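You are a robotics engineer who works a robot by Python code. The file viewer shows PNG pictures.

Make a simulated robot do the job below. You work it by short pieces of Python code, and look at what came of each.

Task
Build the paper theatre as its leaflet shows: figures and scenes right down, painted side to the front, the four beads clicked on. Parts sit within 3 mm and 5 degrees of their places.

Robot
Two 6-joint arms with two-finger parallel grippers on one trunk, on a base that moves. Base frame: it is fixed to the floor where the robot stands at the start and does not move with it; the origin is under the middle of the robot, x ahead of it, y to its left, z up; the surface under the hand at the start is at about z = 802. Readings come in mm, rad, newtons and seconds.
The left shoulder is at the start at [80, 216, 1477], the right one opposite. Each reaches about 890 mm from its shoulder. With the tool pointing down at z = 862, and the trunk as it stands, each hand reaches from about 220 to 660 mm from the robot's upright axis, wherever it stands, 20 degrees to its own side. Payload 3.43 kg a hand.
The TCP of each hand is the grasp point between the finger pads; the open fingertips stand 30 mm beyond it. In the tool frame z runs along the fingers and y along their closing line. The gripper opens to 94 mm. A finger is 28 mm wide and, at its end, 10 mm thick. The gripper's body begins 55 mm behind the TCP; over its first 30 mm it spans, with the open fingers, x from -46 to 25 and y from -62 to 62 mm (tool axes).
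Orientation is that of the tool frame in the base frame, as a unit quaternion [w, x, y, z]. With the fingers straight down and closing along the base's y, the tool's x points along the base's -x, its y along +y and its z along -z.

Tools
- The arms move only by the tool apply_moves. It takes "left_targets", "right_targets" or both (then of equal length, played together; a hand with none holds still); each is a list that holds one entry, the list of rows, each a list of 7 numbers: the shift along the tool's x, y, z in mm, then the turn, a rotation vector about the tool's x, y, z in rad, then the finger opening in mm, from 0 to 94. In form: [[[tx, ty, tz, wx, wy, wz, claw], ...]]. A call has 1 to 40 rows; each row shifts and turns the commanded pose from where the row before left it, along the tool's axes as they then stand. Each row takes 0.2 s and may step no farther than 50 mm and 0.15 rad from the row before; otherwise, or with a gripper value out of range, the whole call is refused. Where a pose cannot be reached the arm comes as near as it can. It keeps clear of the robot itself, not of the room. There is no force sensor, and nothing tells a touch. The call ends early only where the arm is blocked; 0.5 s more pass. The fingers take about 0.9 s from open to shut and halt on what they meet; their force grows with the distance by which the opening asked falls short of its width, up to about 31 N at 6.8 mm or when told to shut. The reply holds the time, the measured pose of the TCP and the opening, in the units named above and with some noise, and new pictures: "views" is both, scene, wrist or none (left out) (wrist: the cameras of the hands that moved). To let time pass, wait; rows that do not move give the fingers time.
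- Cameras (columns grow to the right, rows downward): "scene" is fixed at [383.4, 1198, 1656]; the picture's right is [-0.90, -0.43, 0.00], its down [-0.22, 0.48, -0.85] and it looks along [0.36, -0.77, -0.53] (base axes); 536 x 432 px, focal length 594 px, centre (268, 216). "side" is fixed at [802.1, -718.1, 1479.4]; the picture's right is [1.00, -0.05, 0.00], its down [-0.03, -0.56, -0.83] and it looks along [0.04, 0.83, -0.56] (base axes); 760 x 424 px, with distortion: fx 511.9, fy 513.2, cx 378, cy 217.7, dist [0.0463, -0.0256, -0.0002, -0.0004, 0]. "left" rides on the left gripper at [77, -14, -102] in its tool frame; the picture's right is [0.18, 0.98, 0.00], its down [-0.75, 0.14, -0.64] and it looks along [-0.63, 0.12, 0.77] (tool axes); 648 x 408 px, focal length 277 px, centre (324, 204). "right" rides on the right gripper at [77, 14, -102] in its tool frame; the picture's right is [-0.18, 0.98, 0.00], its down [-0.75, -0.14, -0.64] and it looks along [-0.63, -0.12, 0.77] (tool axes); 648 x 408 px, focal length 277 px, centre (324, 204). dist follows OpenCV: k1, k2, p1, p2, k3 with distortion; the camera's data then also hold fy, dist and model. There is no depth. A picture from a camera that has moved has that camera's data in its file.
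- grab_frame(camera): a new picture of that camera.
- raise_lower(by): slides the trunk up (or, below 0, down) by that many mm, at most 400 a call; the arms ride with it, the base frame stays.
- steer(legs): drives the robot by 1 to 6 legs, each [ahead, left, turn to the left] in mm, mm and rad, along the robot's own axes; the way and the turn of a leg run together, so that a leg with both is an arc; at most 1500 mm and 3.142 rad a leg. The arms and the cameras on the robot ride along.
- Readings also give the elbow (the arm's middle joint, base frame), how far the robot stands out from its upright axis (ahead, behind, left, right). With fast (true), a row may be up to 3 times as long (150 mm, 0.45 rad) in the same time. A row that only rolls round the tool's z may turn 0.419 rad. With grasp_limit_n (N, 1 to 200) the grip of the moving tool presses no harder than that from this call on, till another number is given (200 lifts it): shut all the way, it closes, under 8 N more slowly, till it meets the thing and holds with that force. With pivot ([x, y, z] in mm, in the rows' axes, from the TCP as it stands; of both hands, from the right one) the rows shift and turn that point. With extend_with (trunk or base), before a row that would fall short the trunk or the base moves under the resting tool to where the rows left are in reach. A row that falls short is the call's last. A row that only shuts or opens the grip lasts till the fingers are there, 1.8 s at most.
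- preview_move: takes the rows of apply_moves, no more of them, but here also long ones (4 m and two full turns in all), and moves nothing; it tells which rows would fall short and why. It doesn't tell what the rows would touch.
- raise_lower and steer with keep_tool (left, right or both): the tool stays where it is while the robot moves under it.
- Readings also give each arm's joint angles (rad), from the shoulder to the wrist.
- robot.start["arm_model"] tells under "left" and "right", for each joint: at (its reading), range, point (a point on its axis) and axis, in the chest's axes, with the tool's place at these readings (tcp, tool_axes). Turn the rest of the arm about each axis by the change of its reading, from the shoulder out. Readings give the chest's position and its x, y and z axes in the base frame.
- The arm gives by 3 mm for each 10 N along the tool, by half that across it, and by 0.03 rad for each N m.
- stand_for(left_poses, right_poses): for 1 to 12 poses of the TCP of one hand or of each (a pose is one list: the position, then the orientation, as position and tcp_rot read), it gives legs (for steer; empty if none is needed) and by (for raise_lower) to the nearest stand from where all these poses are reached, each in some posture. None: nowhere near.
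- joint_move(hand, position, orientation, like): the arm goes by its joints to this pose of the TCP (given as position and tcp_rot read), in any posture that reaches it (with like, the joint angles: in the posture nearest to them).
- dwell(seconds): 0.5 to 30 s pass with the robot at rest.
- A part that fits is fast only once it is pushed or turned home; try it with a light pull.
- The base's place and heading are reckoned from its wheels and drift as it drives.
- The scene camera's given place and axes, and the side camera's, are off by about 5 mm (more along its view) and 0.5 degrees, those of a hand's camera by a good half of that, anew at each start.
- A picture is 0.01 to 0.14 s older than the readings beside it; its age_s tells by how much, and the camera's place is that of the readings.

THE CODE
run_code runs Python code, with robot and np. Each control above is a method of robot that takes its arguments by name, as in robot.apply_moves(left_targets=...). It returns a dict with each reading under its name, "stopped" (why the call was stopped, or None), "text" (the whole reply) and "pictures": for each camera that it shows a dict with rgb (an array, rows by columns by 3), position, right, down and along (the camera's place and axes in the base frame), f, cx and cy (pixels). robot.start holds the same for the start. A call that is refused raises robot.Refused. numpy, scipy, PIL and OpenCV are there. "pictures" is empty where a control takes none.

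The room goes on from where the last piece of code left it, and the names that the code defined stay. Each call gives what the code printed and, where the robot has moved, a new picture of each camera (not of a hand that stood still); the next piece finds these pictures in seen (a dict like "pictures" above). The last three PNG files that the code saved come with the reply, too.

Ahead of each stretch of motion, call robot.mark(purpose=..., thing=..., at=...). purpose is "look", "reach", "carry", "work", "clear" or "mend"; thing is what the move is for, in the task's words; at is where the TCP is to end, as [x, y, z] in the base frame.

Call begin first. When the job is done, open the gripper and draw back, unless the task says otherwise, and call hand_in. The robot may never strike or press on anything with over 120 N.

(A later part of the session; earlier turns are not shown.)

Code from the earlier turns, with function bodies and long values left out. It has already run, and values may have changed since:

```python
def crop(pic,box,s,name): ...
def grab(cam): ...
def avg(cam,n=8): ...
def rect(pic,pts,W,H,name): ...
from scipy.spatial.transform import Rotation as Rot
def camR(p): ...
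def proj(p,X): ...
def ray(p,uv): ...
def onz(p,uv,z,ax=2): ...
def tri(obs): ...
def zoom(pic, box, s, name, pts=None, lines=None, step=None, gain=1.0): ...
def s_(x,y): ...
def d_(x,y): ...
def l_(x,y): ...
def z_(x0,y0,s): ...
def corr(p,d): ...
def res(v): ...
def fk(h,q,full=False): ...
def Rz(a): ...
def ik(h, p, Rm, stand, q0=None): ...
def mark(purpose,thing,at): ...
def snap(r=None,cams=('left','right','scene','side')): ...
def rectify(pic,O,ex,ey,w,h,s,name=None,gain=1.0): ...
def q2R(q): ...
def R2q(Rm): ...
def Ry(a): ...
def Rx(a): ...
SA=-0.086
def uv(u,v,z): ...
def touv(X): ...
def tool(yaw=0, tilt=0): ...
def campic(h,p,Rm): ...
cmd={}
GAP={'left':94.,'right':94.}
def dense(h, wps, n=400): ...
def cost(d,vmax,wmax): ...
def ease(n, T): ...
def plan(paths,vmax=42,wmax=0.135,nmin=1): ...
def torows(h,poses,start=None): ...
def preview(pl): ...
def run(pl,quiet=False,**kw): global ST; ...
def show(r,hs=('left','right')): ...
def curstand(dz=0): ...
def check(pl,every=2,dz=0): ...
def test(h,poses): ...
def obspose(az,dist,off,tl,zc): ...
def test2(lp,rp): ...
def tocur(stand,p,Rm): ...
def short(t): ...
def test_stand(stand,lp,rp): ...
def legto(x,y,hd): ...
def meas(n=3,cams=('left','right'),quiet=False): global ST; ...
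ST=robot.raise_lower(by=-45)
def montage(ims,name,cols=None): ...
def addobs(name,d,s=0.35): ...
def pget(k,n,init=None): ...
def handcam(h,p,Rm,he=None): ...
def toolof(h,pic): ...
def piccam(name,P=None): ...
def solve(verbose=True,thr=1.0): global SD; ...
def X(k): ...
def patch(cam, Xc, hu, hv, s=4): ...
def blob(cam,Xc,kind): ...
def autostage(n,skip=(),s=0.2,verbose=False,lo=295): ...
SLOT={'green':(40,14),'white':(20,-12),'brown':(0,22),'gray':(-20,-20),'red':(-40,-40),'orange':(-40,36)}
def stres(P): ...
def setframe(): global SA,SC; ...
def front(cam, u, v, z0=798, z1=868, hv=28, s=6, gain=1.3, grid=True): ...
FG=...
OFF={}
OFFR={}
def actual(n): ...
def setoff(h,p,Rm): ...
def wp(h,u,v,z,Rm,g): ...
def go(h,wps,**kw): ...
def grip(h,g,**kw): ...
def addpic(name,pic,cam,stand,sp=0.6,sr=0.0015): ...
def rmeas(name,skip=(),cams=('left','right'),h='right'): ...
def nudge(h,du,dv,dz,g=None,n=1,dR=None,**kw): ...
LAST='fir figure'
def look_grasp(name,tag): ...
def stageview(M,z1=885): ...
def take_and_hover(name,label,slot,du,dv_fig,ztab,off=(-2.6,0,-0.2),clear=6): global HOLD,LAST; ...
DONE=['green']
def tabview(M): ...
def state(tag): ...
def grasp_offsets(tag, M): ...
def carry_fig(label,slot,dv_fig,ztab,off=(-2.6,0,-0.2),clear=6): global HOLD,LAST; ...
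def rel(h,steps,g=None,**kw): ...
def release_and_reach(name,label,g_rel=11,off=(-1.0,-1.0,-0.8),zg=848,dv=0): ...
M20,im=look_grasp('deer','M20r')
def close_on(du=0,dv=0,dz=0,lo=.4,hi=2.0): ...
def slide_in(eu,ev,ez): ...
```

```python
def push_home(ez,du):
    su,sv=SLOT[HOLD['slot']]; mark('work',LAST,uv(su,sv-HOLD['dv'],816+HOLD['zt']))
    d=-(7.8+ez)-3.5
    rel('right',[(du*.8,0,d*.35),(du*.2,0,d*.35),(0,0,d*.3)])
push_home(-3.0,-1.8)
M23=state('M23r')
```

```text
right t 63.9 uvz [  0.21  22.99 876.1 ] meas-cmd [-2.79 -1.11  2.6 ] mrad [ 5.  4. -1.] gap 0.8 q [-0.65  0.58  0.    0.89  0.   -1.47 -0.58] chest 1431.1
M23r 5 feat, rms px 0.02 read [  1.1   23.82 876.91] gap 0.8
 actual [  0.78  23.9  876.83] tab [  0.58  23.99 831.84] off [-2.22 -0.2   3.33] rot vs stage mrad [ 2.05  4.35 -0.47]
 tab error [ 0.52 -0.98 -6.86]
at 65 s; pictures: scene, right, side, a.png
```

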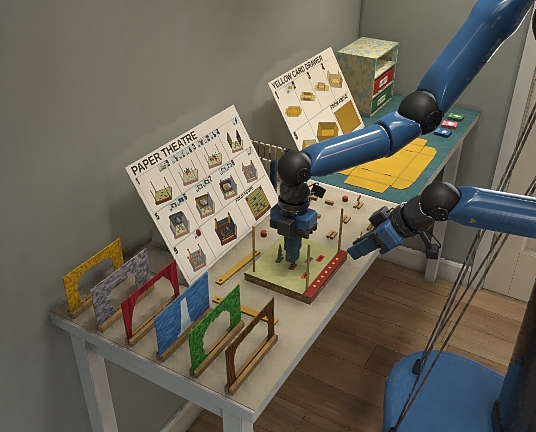

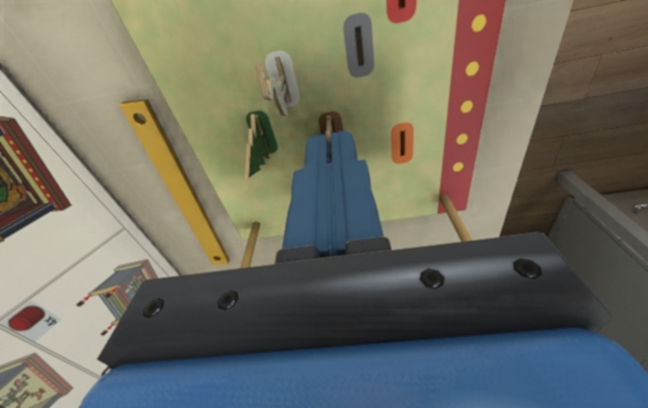

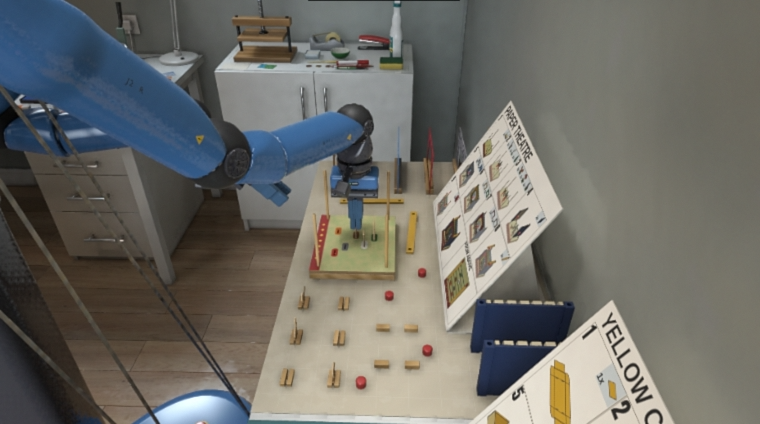

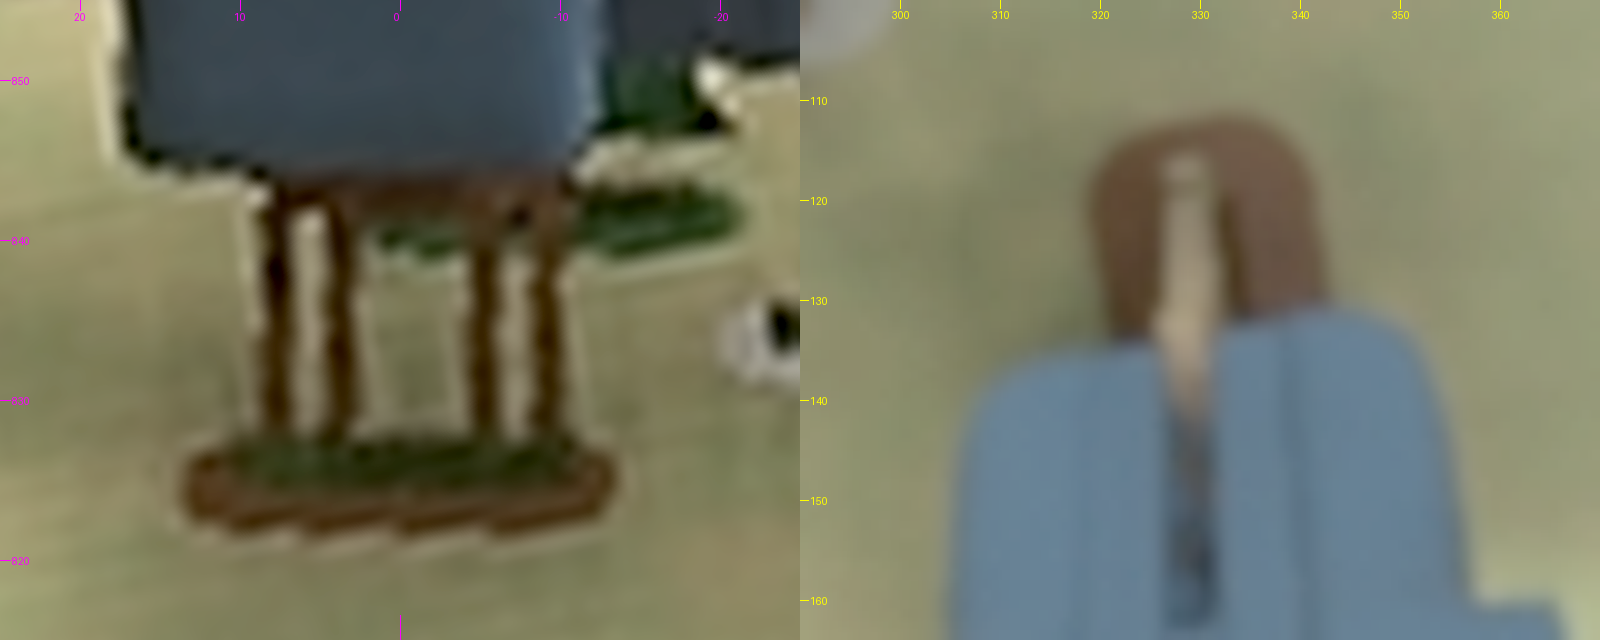

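```python
release_and_reach('rab','rabbit figure',zg=856,dv=2,off=(-1.0,-0.6,0))
M24,im=look_grasp('rab','M24r')
montage([im,stageview(M24)],'a.png'); grasp_offsets('M24r',M24).save('b.png')
c=piccam('M23r')
zoom(c,(225,35,325,190),8,'c.png',lines=[[uv(40,14,824),uv(40,14,868.3)],[uv(20,-12,824),uv(20,-12,838),uv(20,-19,868),uv(20,-28,865)]],gain=1.2)
```

```text
right t 68.9 uvz [ -86.44 -251.36  855.2 ] meas-cmd [-1.94  0.34 -0.8 ] mrad [-1.  0. -0.] gap 15.7 q [-0.36 -0.22  0.    1.88 -0.   -1.66 -0.87] chest 1431.2
read [ -85.59 -251.74  855.63]
M24r tcp [ -85.59 -251.74  855.63] gap 15.7
at 70 s; pictures: scene, right, side, a.png, b.png, c.png
```

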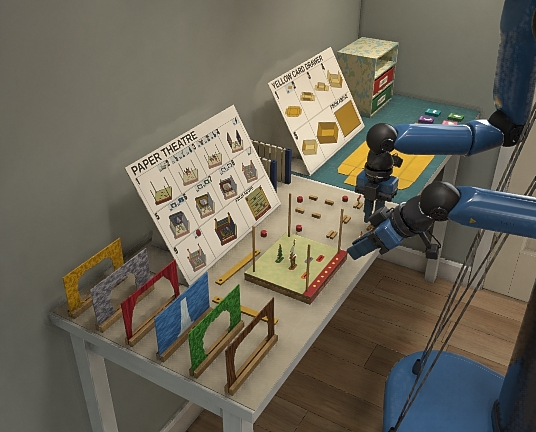

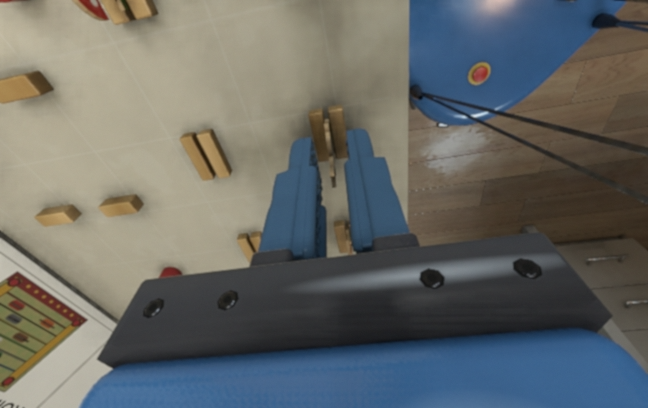

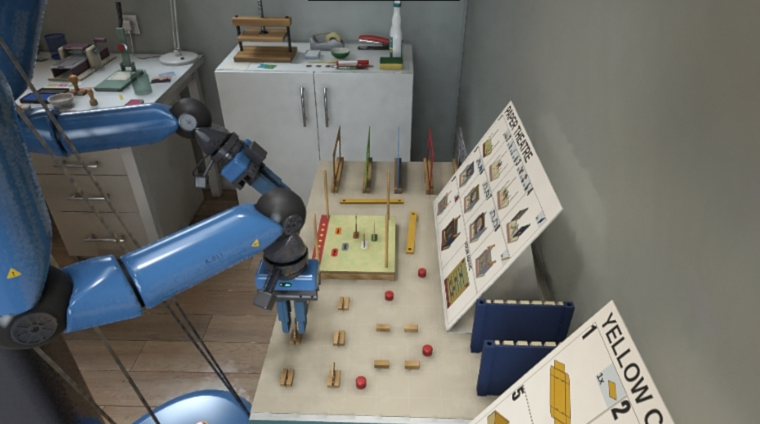

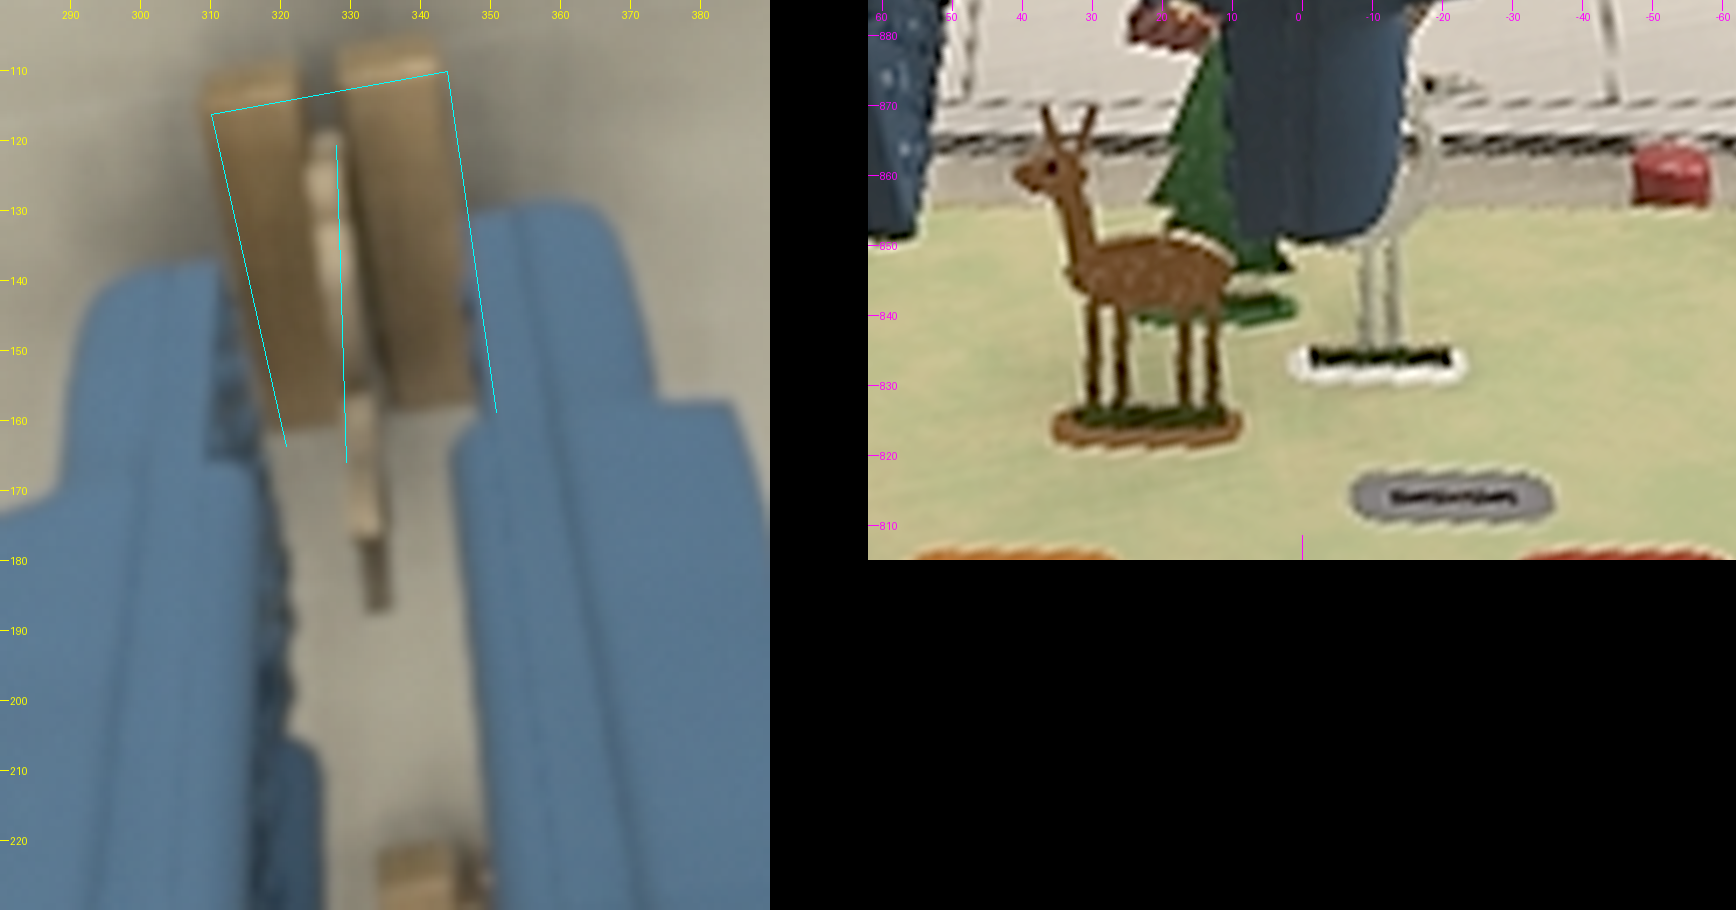

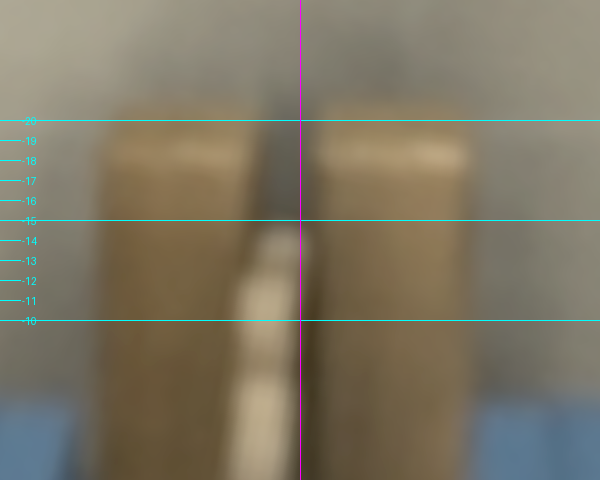

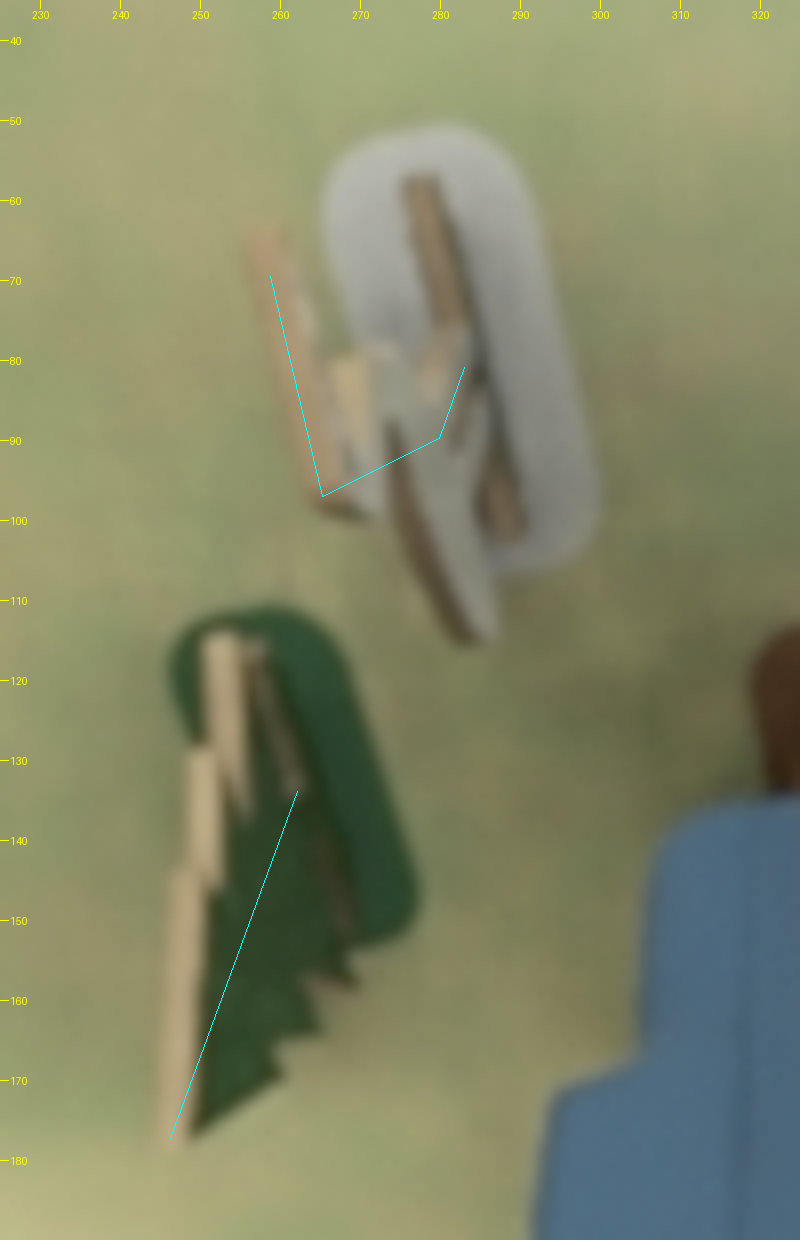

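```python
if close_on(0.6,0,0):
    carry_fig('rabbit figure','gray',-3.4,53,off=(-1.8,-0.2,-0.2),clear=5)
    M25=state('M25r')
```

```text
right t 70.9 uvz [ -84.65 -251.19  856.4 ] meas-cmd [-0.75  0.51  0.4 ] mrad [-1.  0. -0.] gap 1.2 q [-0.36 -0.22  0.    1.88 -0.   -1.66 -0.87] chest 1431.2
right t 74.2 uvz [-19.96 -15.96 882.  ] meas-cmd [-1.76  0.44 -0.2 ] mrad [-1.  1.  1.] gap 1.1 q [-0.65  0.41  0.    1.2  -0.   -1.61 -0.59] chest 1431.2
M25r 8 feat, rms px 0.13 read [-19.86 -16.67 881.92] gap 1.1
 actual [-20.75 -17.27 882.11] tab [-20.77 -17.34 837.11] off [-2.55 -0.87 -0.09] rot vs stage mrad [-1.47  0.24 -1.3 ]
 tab error [-0.77 -0.75  5.41]
at 75 s; pictures: scene, right, side, a.png
```

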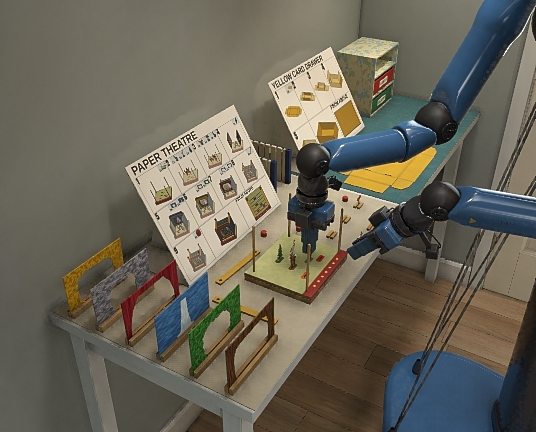

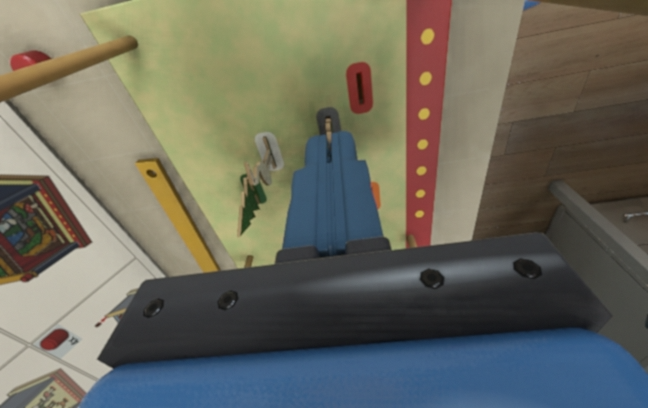

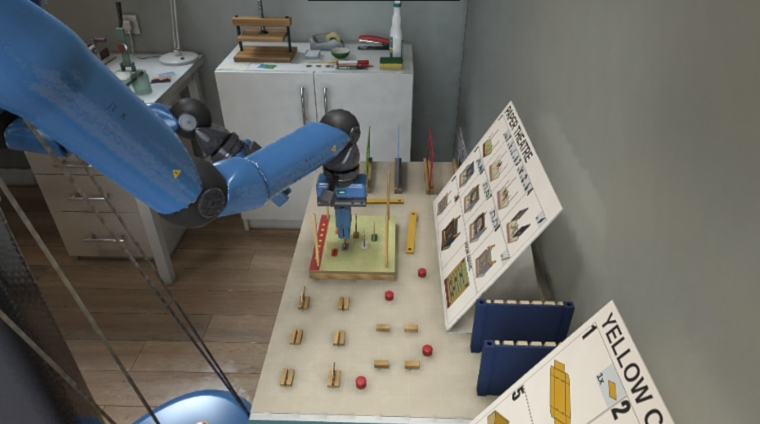

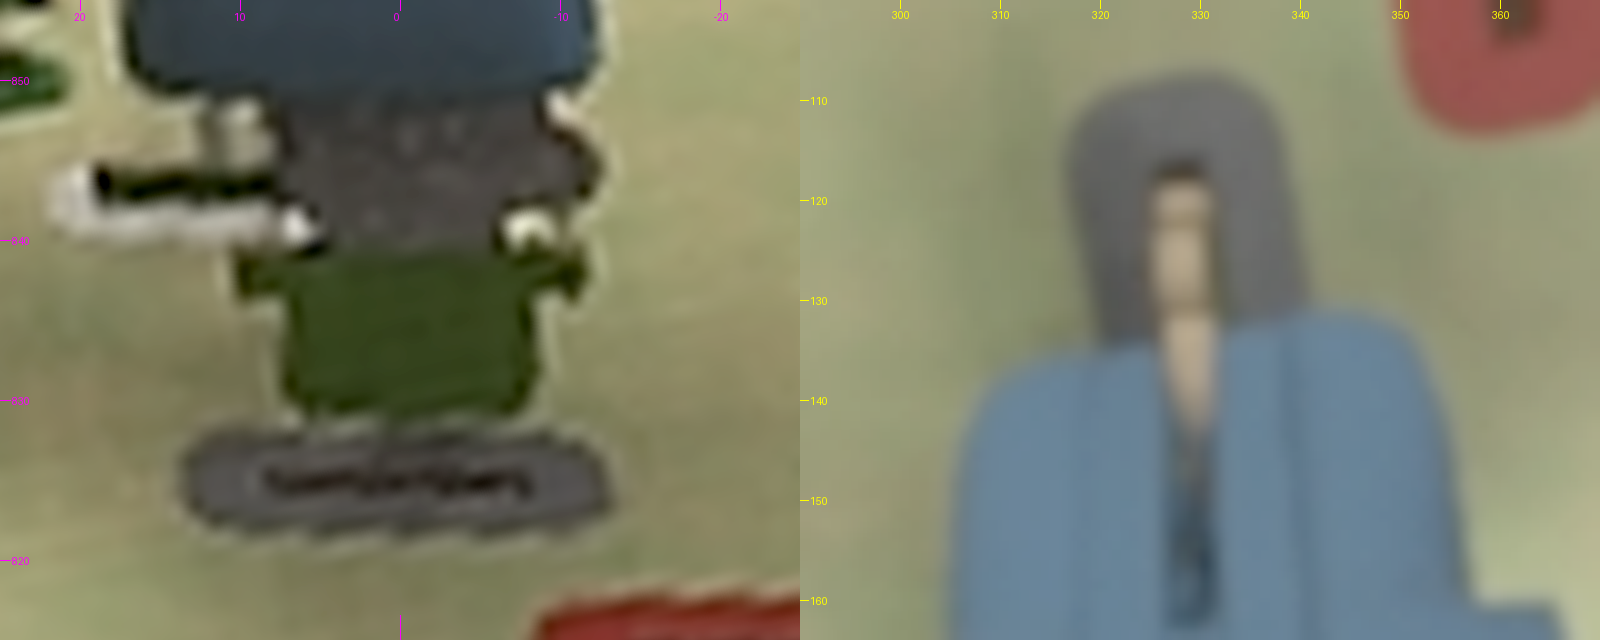

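```python
def slide_in(eu,ev,ez):
    s=1 if eu>0 else -1; HOLD['s']=s
    rel('right',[(s*0.6-eu,-ev,1.0-ez),(0,0,-2.3),(-1.1*s,0,-.4),(-1.0*s,0,-.2)])
slide_in(-0.6,-0.6,4.9)
M26=state('M26r')
```

```text
right t 76.1 uvz [-21.95 -15.04 877.3 ] meas-cmd [-5.85  0.76  1.9 ] mrad [-1.  1.  1.] gap 1.1 q [-0.65  0.41  0.    1.17 -0.   -1.59 -0.59] chest 1432.6
M26r 7 feat, rms px 0.02 read [-21.48 -15.32 877.37] gap 1.1
 actual [-20.64 -15.72 877.37] tab [-20.7  -15.95 832.37] off [-4.54  0.08  1.97] rot vs stage mrad [-5.13  1.33 -0.03]
 tab error [-0.71  0.61  0.67]
at 77 s; pictures: scene, right, side, a.png
```

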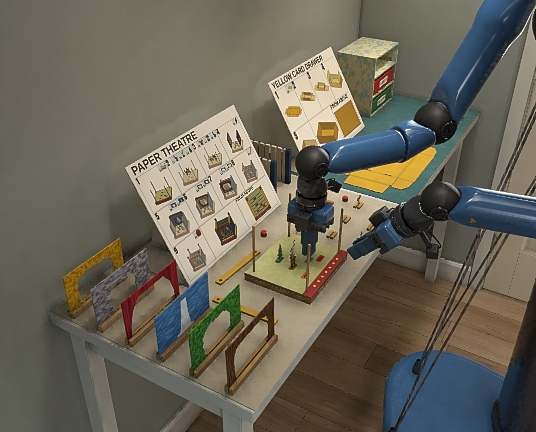

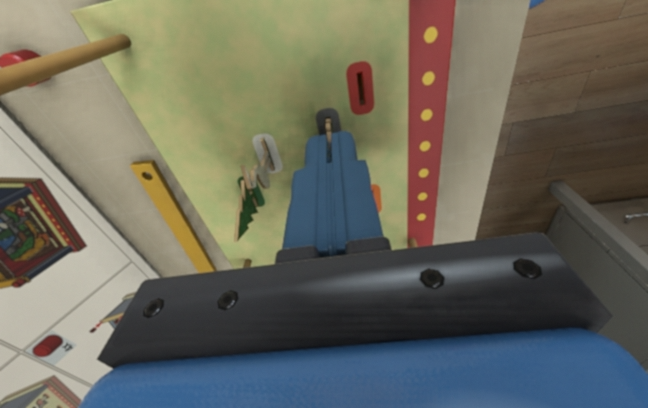

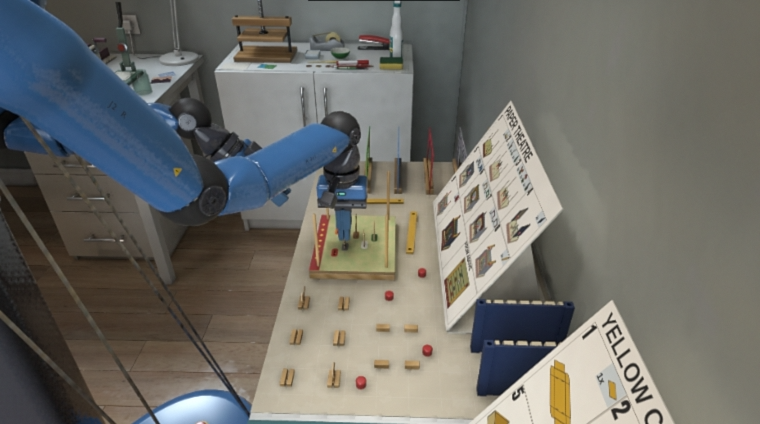

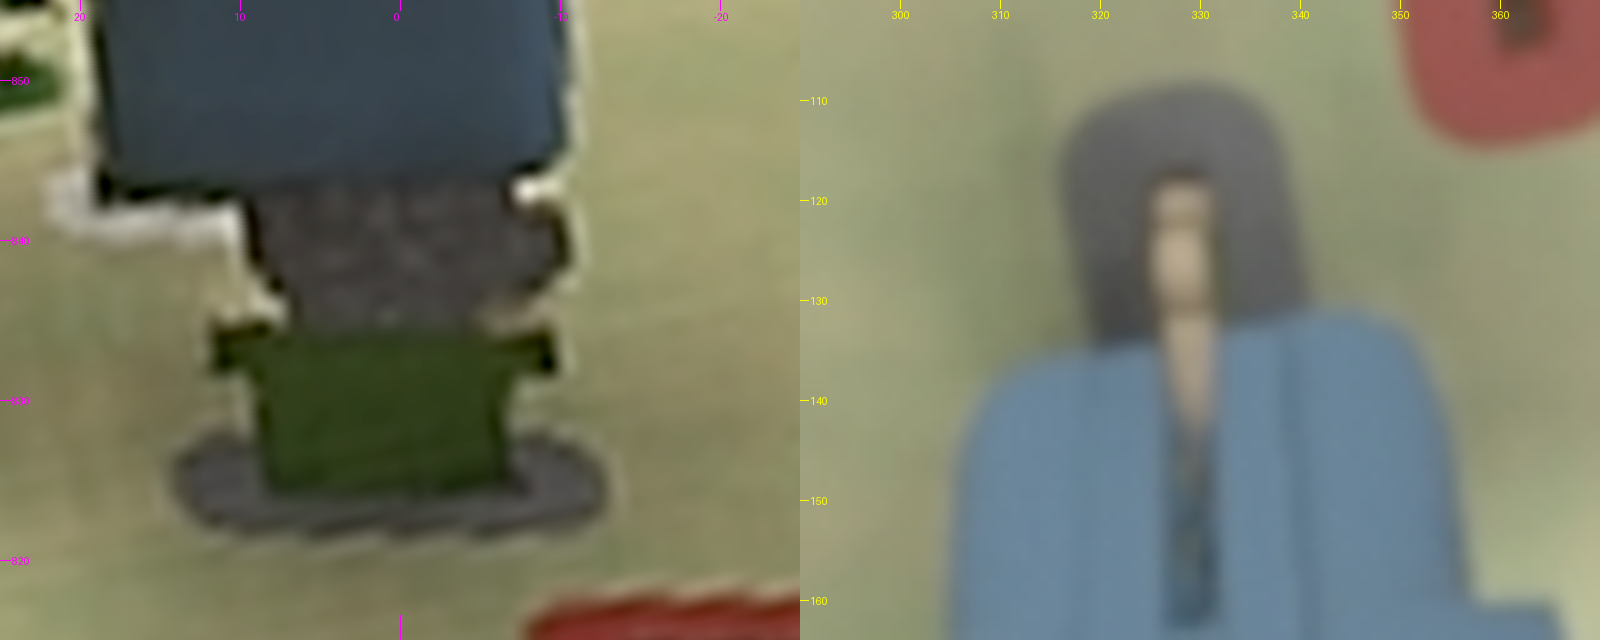

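```python
rel('right',[(0.9,-0.5,-0.2),(0.9,-0.3,-0.3)])
M27=state('M27r')
```

```text
right t 77.7 uvz [-18.3 -16.5 874.5] meas-cmd [-4.   0.1 -0.4] mrad [-2.  5.  2.] gap 1.1 q [-0.64  0.42  0.    1.16  0.   -1.58 -0.59] chest 1431.7
M27r 7 feat, rms px 0.02 read [-17.88 -15.86 874.99] gap 1.1
 actual [-19.09 -16.03 875.21] tab [-19.29 -16.18 830.21] off [-4.79  0.57  0.31] rot vs stage mrad [-3.47  4.31 -0.23]
 tab error [ 0.68  0.39 -1.49]
at 79 s; pictures: scene, side, a.png
```

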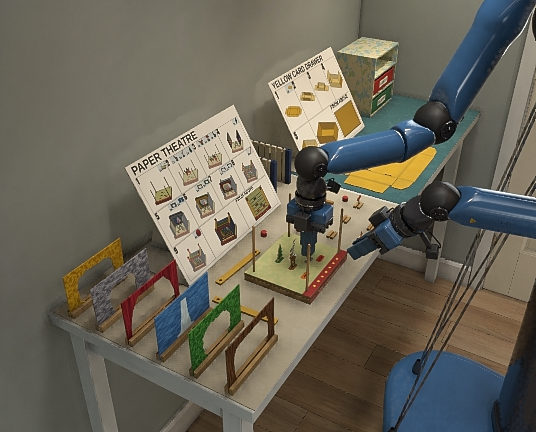

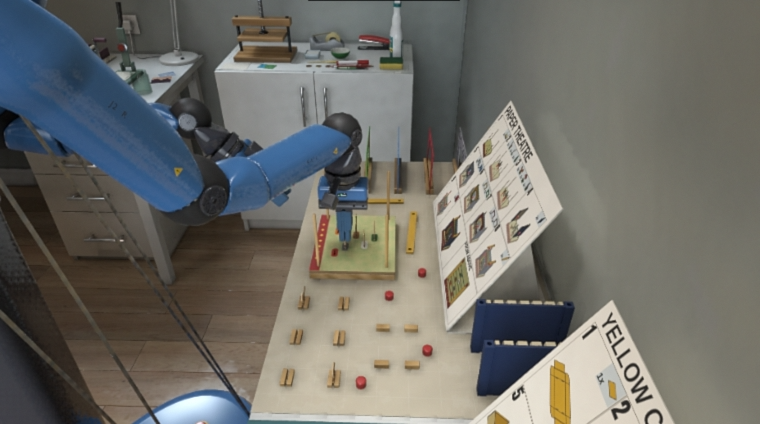

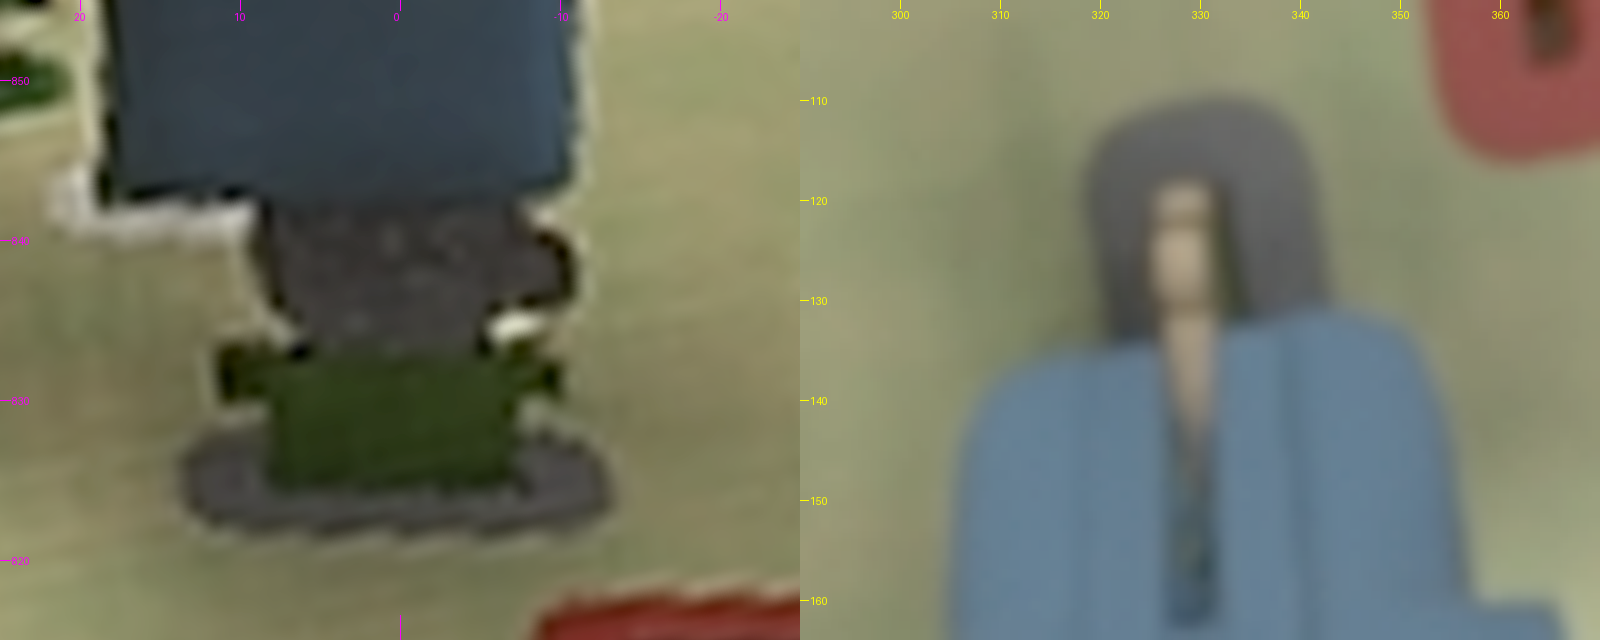

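```python
push_home(-2.2,-2.0)
M28=state('M28r')
```

```text
right t 79.6 uvz [-19.32 -15.29 869.1 ] meas-cmd [-3.02  1.31  3.3 ] mrad [ 1. -0. -1.] gap 1.1 q [-0.64  0.42  0.    1.14 -0.   -1.56 -0.59] chest 1431.0
M28r 7 feat, rms px 0.02 read [-18.55 -15.37 869.37] gap 1.1
 actual [-19.59 -16.16 869.85] tab [-19.5  -16.29 824.85] off [-3.29  0.44  4.05] rot vs stage mrad [-2.93 -1.96 -1.36]
 tab error [ 0.52  0.28 -6.85]
at 81 s; pictures: scene, right, side, a.png
```

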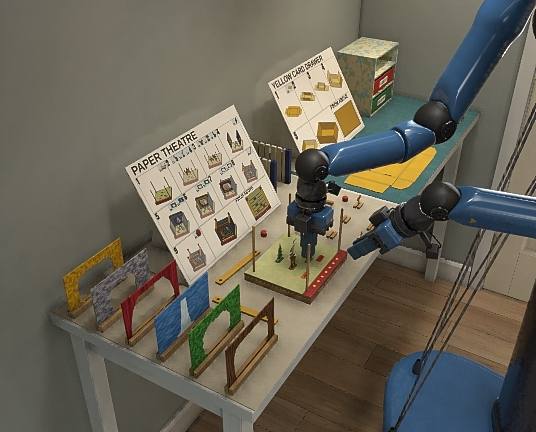

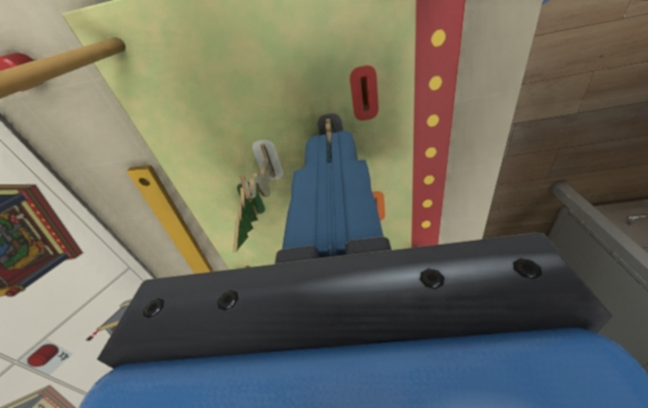

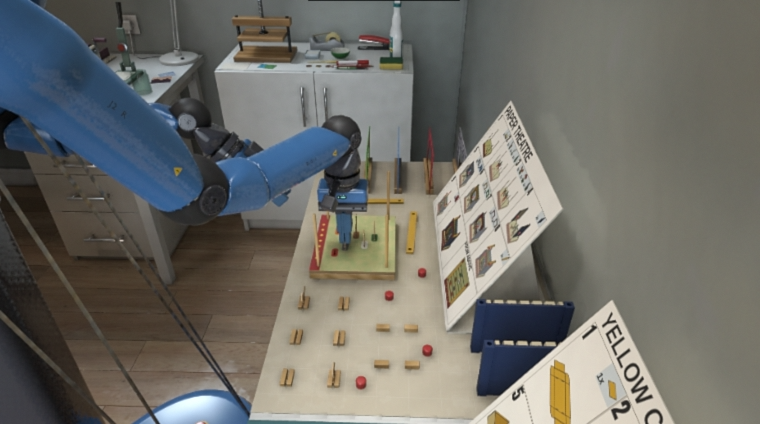

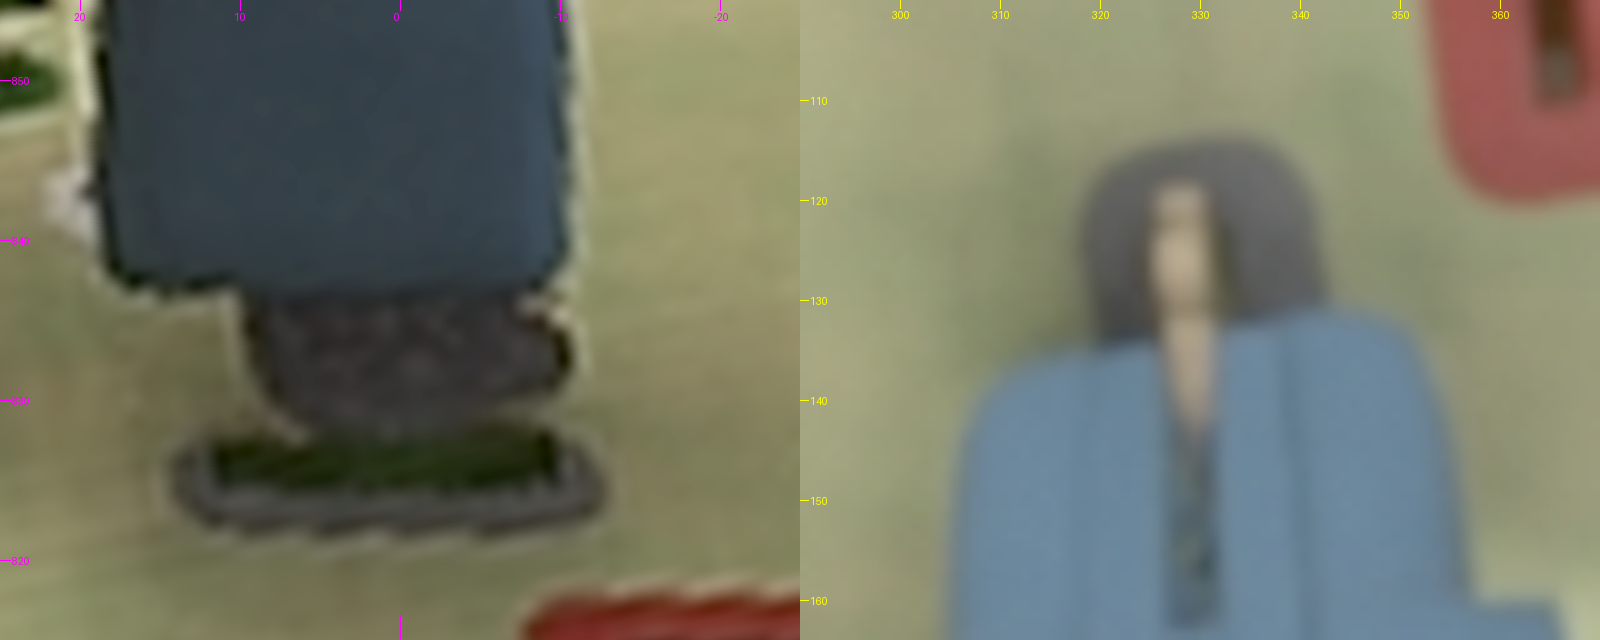

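```python
release_and_reach('mush','mushroom figure',zg=850,dv=0,off=(-1.2,-0.6,0))
M29,im=look_grasp('mush','M29r')
montage([im,stageview(M29)],'a.png'); grasp_offsets('M29r',M29).save('b.png')
```

```text
right t 84.8 uvz [ -10.01 -337.42  851.3 ] meas-cmd [-0.51  0.78  1.3 ] mrad [-3.  1.  3.] gap 15.7 q [ 0.03 -0.15  0.    1.8  -0.   -1.65 -1.27] chest 1430.8
read [  -9.86 -337.8   850.72]
M29r tcp [  -9.86 -337.8   850.72] gap 15.7
at 86 s; pictures: scene, right, side, a.png, b.png
```

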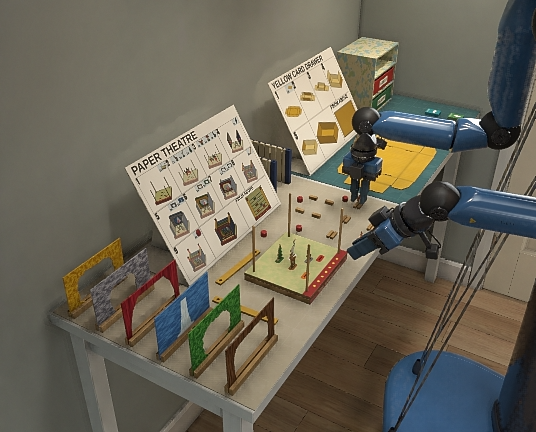

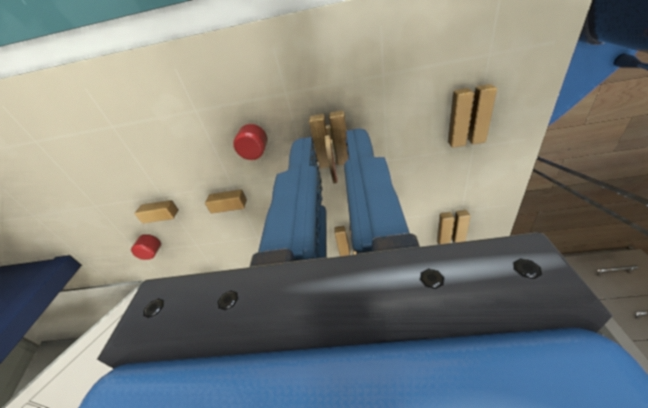

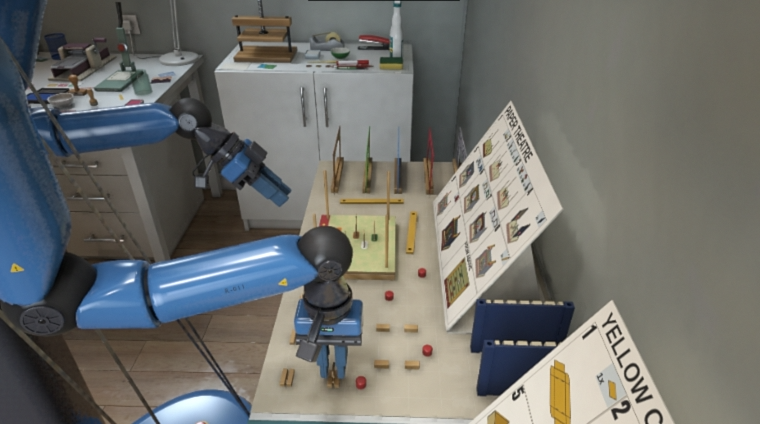

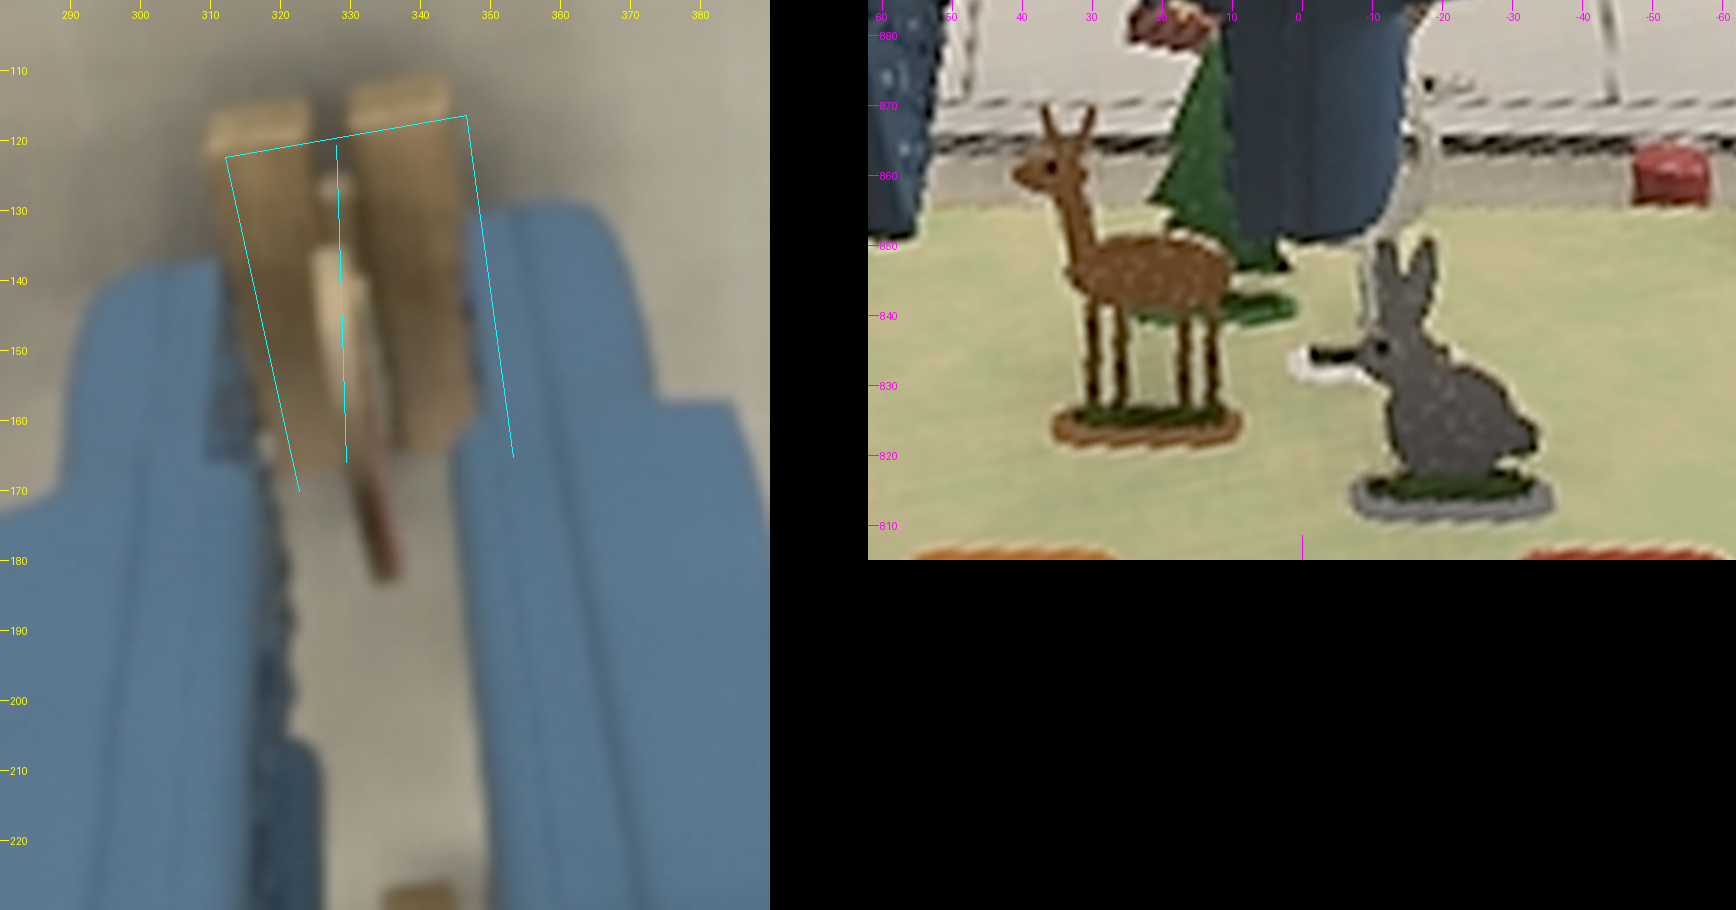

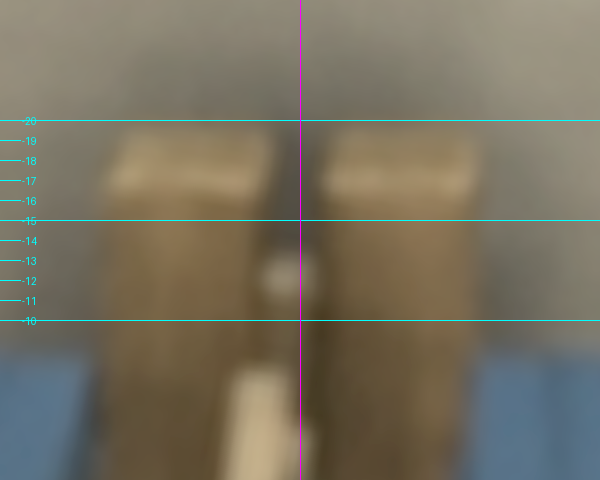

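```python
if close_on(0.3,0,0):
    carry_fig('mushroom figure','red',-2.0,48,off=(-2.4,0,0),clear=5)
    M30=state('M30r')
```

```text
right t 86.6 uvz [ -10.14 -338.14  850.7 ] meas-cmd [-0.94  0.06  0.7 ] mrad [-3.  1.  3.] gap 0.9 q [ 0.03 -0.15  0.    1.8  -0.   -1.65 -1.27] chest 1430.8
right t 90.3 uvz [-39.18 -37.04 878.1 ] meas-cmd [-1.58  0.96  1.1 ] mrad [-1.  1.  4.] gap 0.8 q [-0.66  0.32  0.    1.32 -0.   -1.64 -0.58] chest 1430.8
M30r 6 feat, rms px 0.06 read [-39.55 -36.54 876.87] gap 0.8
 actual [-40.56 -37.25 877.33] tab [-40.54 -37.36 832.33] off [-2.96  0.75  0.33] rot vs stage mrad [-2.5  -0.38  2.55]
 tab error [-0.54  0.63  5.63]
at 91 s; pictures: scene, right, side, a.png
```

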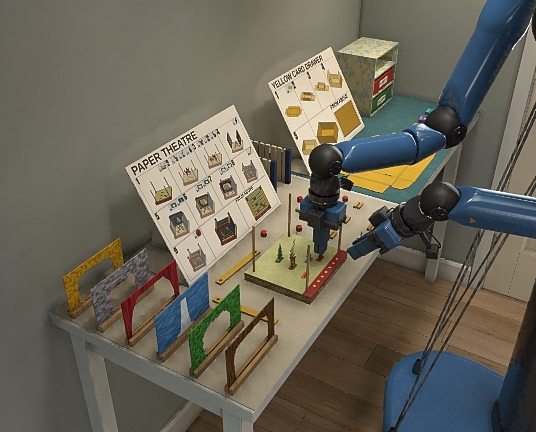

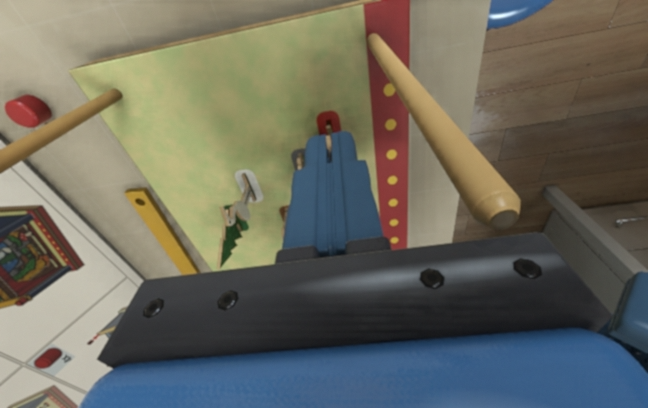

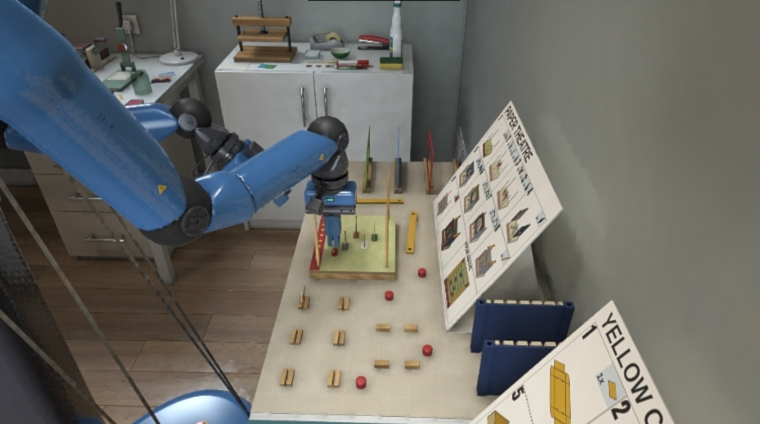

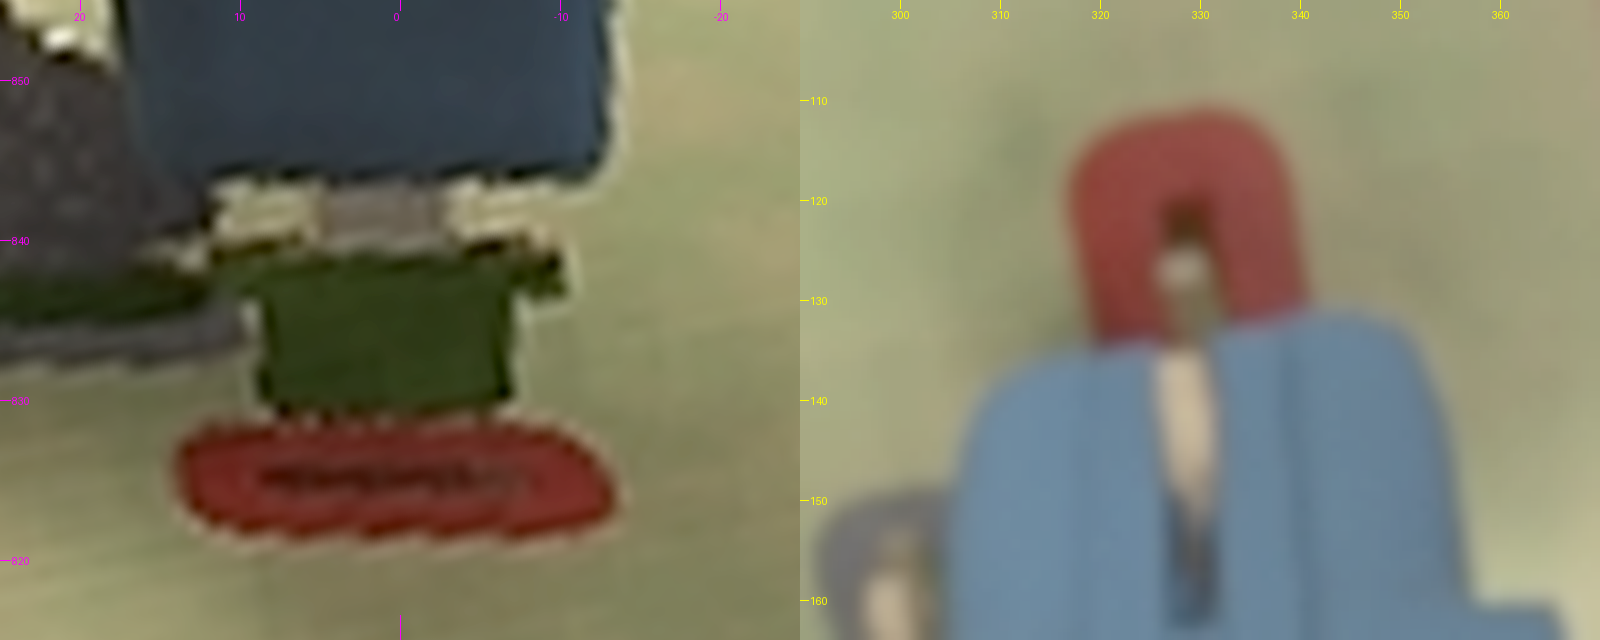

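```python
rel('right',[(0.4,-0.6,-2.5),(0,0,-1.5)])
M31=state('M31r')
e=HOLD['err']
if abs(e[0])<0.45 and abs(e[1])<1.0:
    rel('right',[(-e[0],-e[1]*.5,-1.8),(0,0,-1.8)])
    M32=state('M32r')
```

```text
right t 91.9 uvz [-38.34 -38.46 874.2 ] meas-cmd [-1.14  0.14  1.2 ] mrad [-1.  1.  2.] gap 0.8 q [-0.65  0.32  0.    1.3  -0.   -1.62 -0.59] chest 1430.8
M31r 6 feat, rms px 0.04 read [-38.65 -38.54 873.08] gap 0.8
 actual [-39.36 -38.76 873.17] tab [-39.28 -38.88 828.17] off [-2.16 -0.16  0.17] rot vs stage mrad [-2.59 -1.84  2.28]
 tab error [ 0.72 -0.88  1.47]
at 93 s; pictures: scene, right, side, a.png
```

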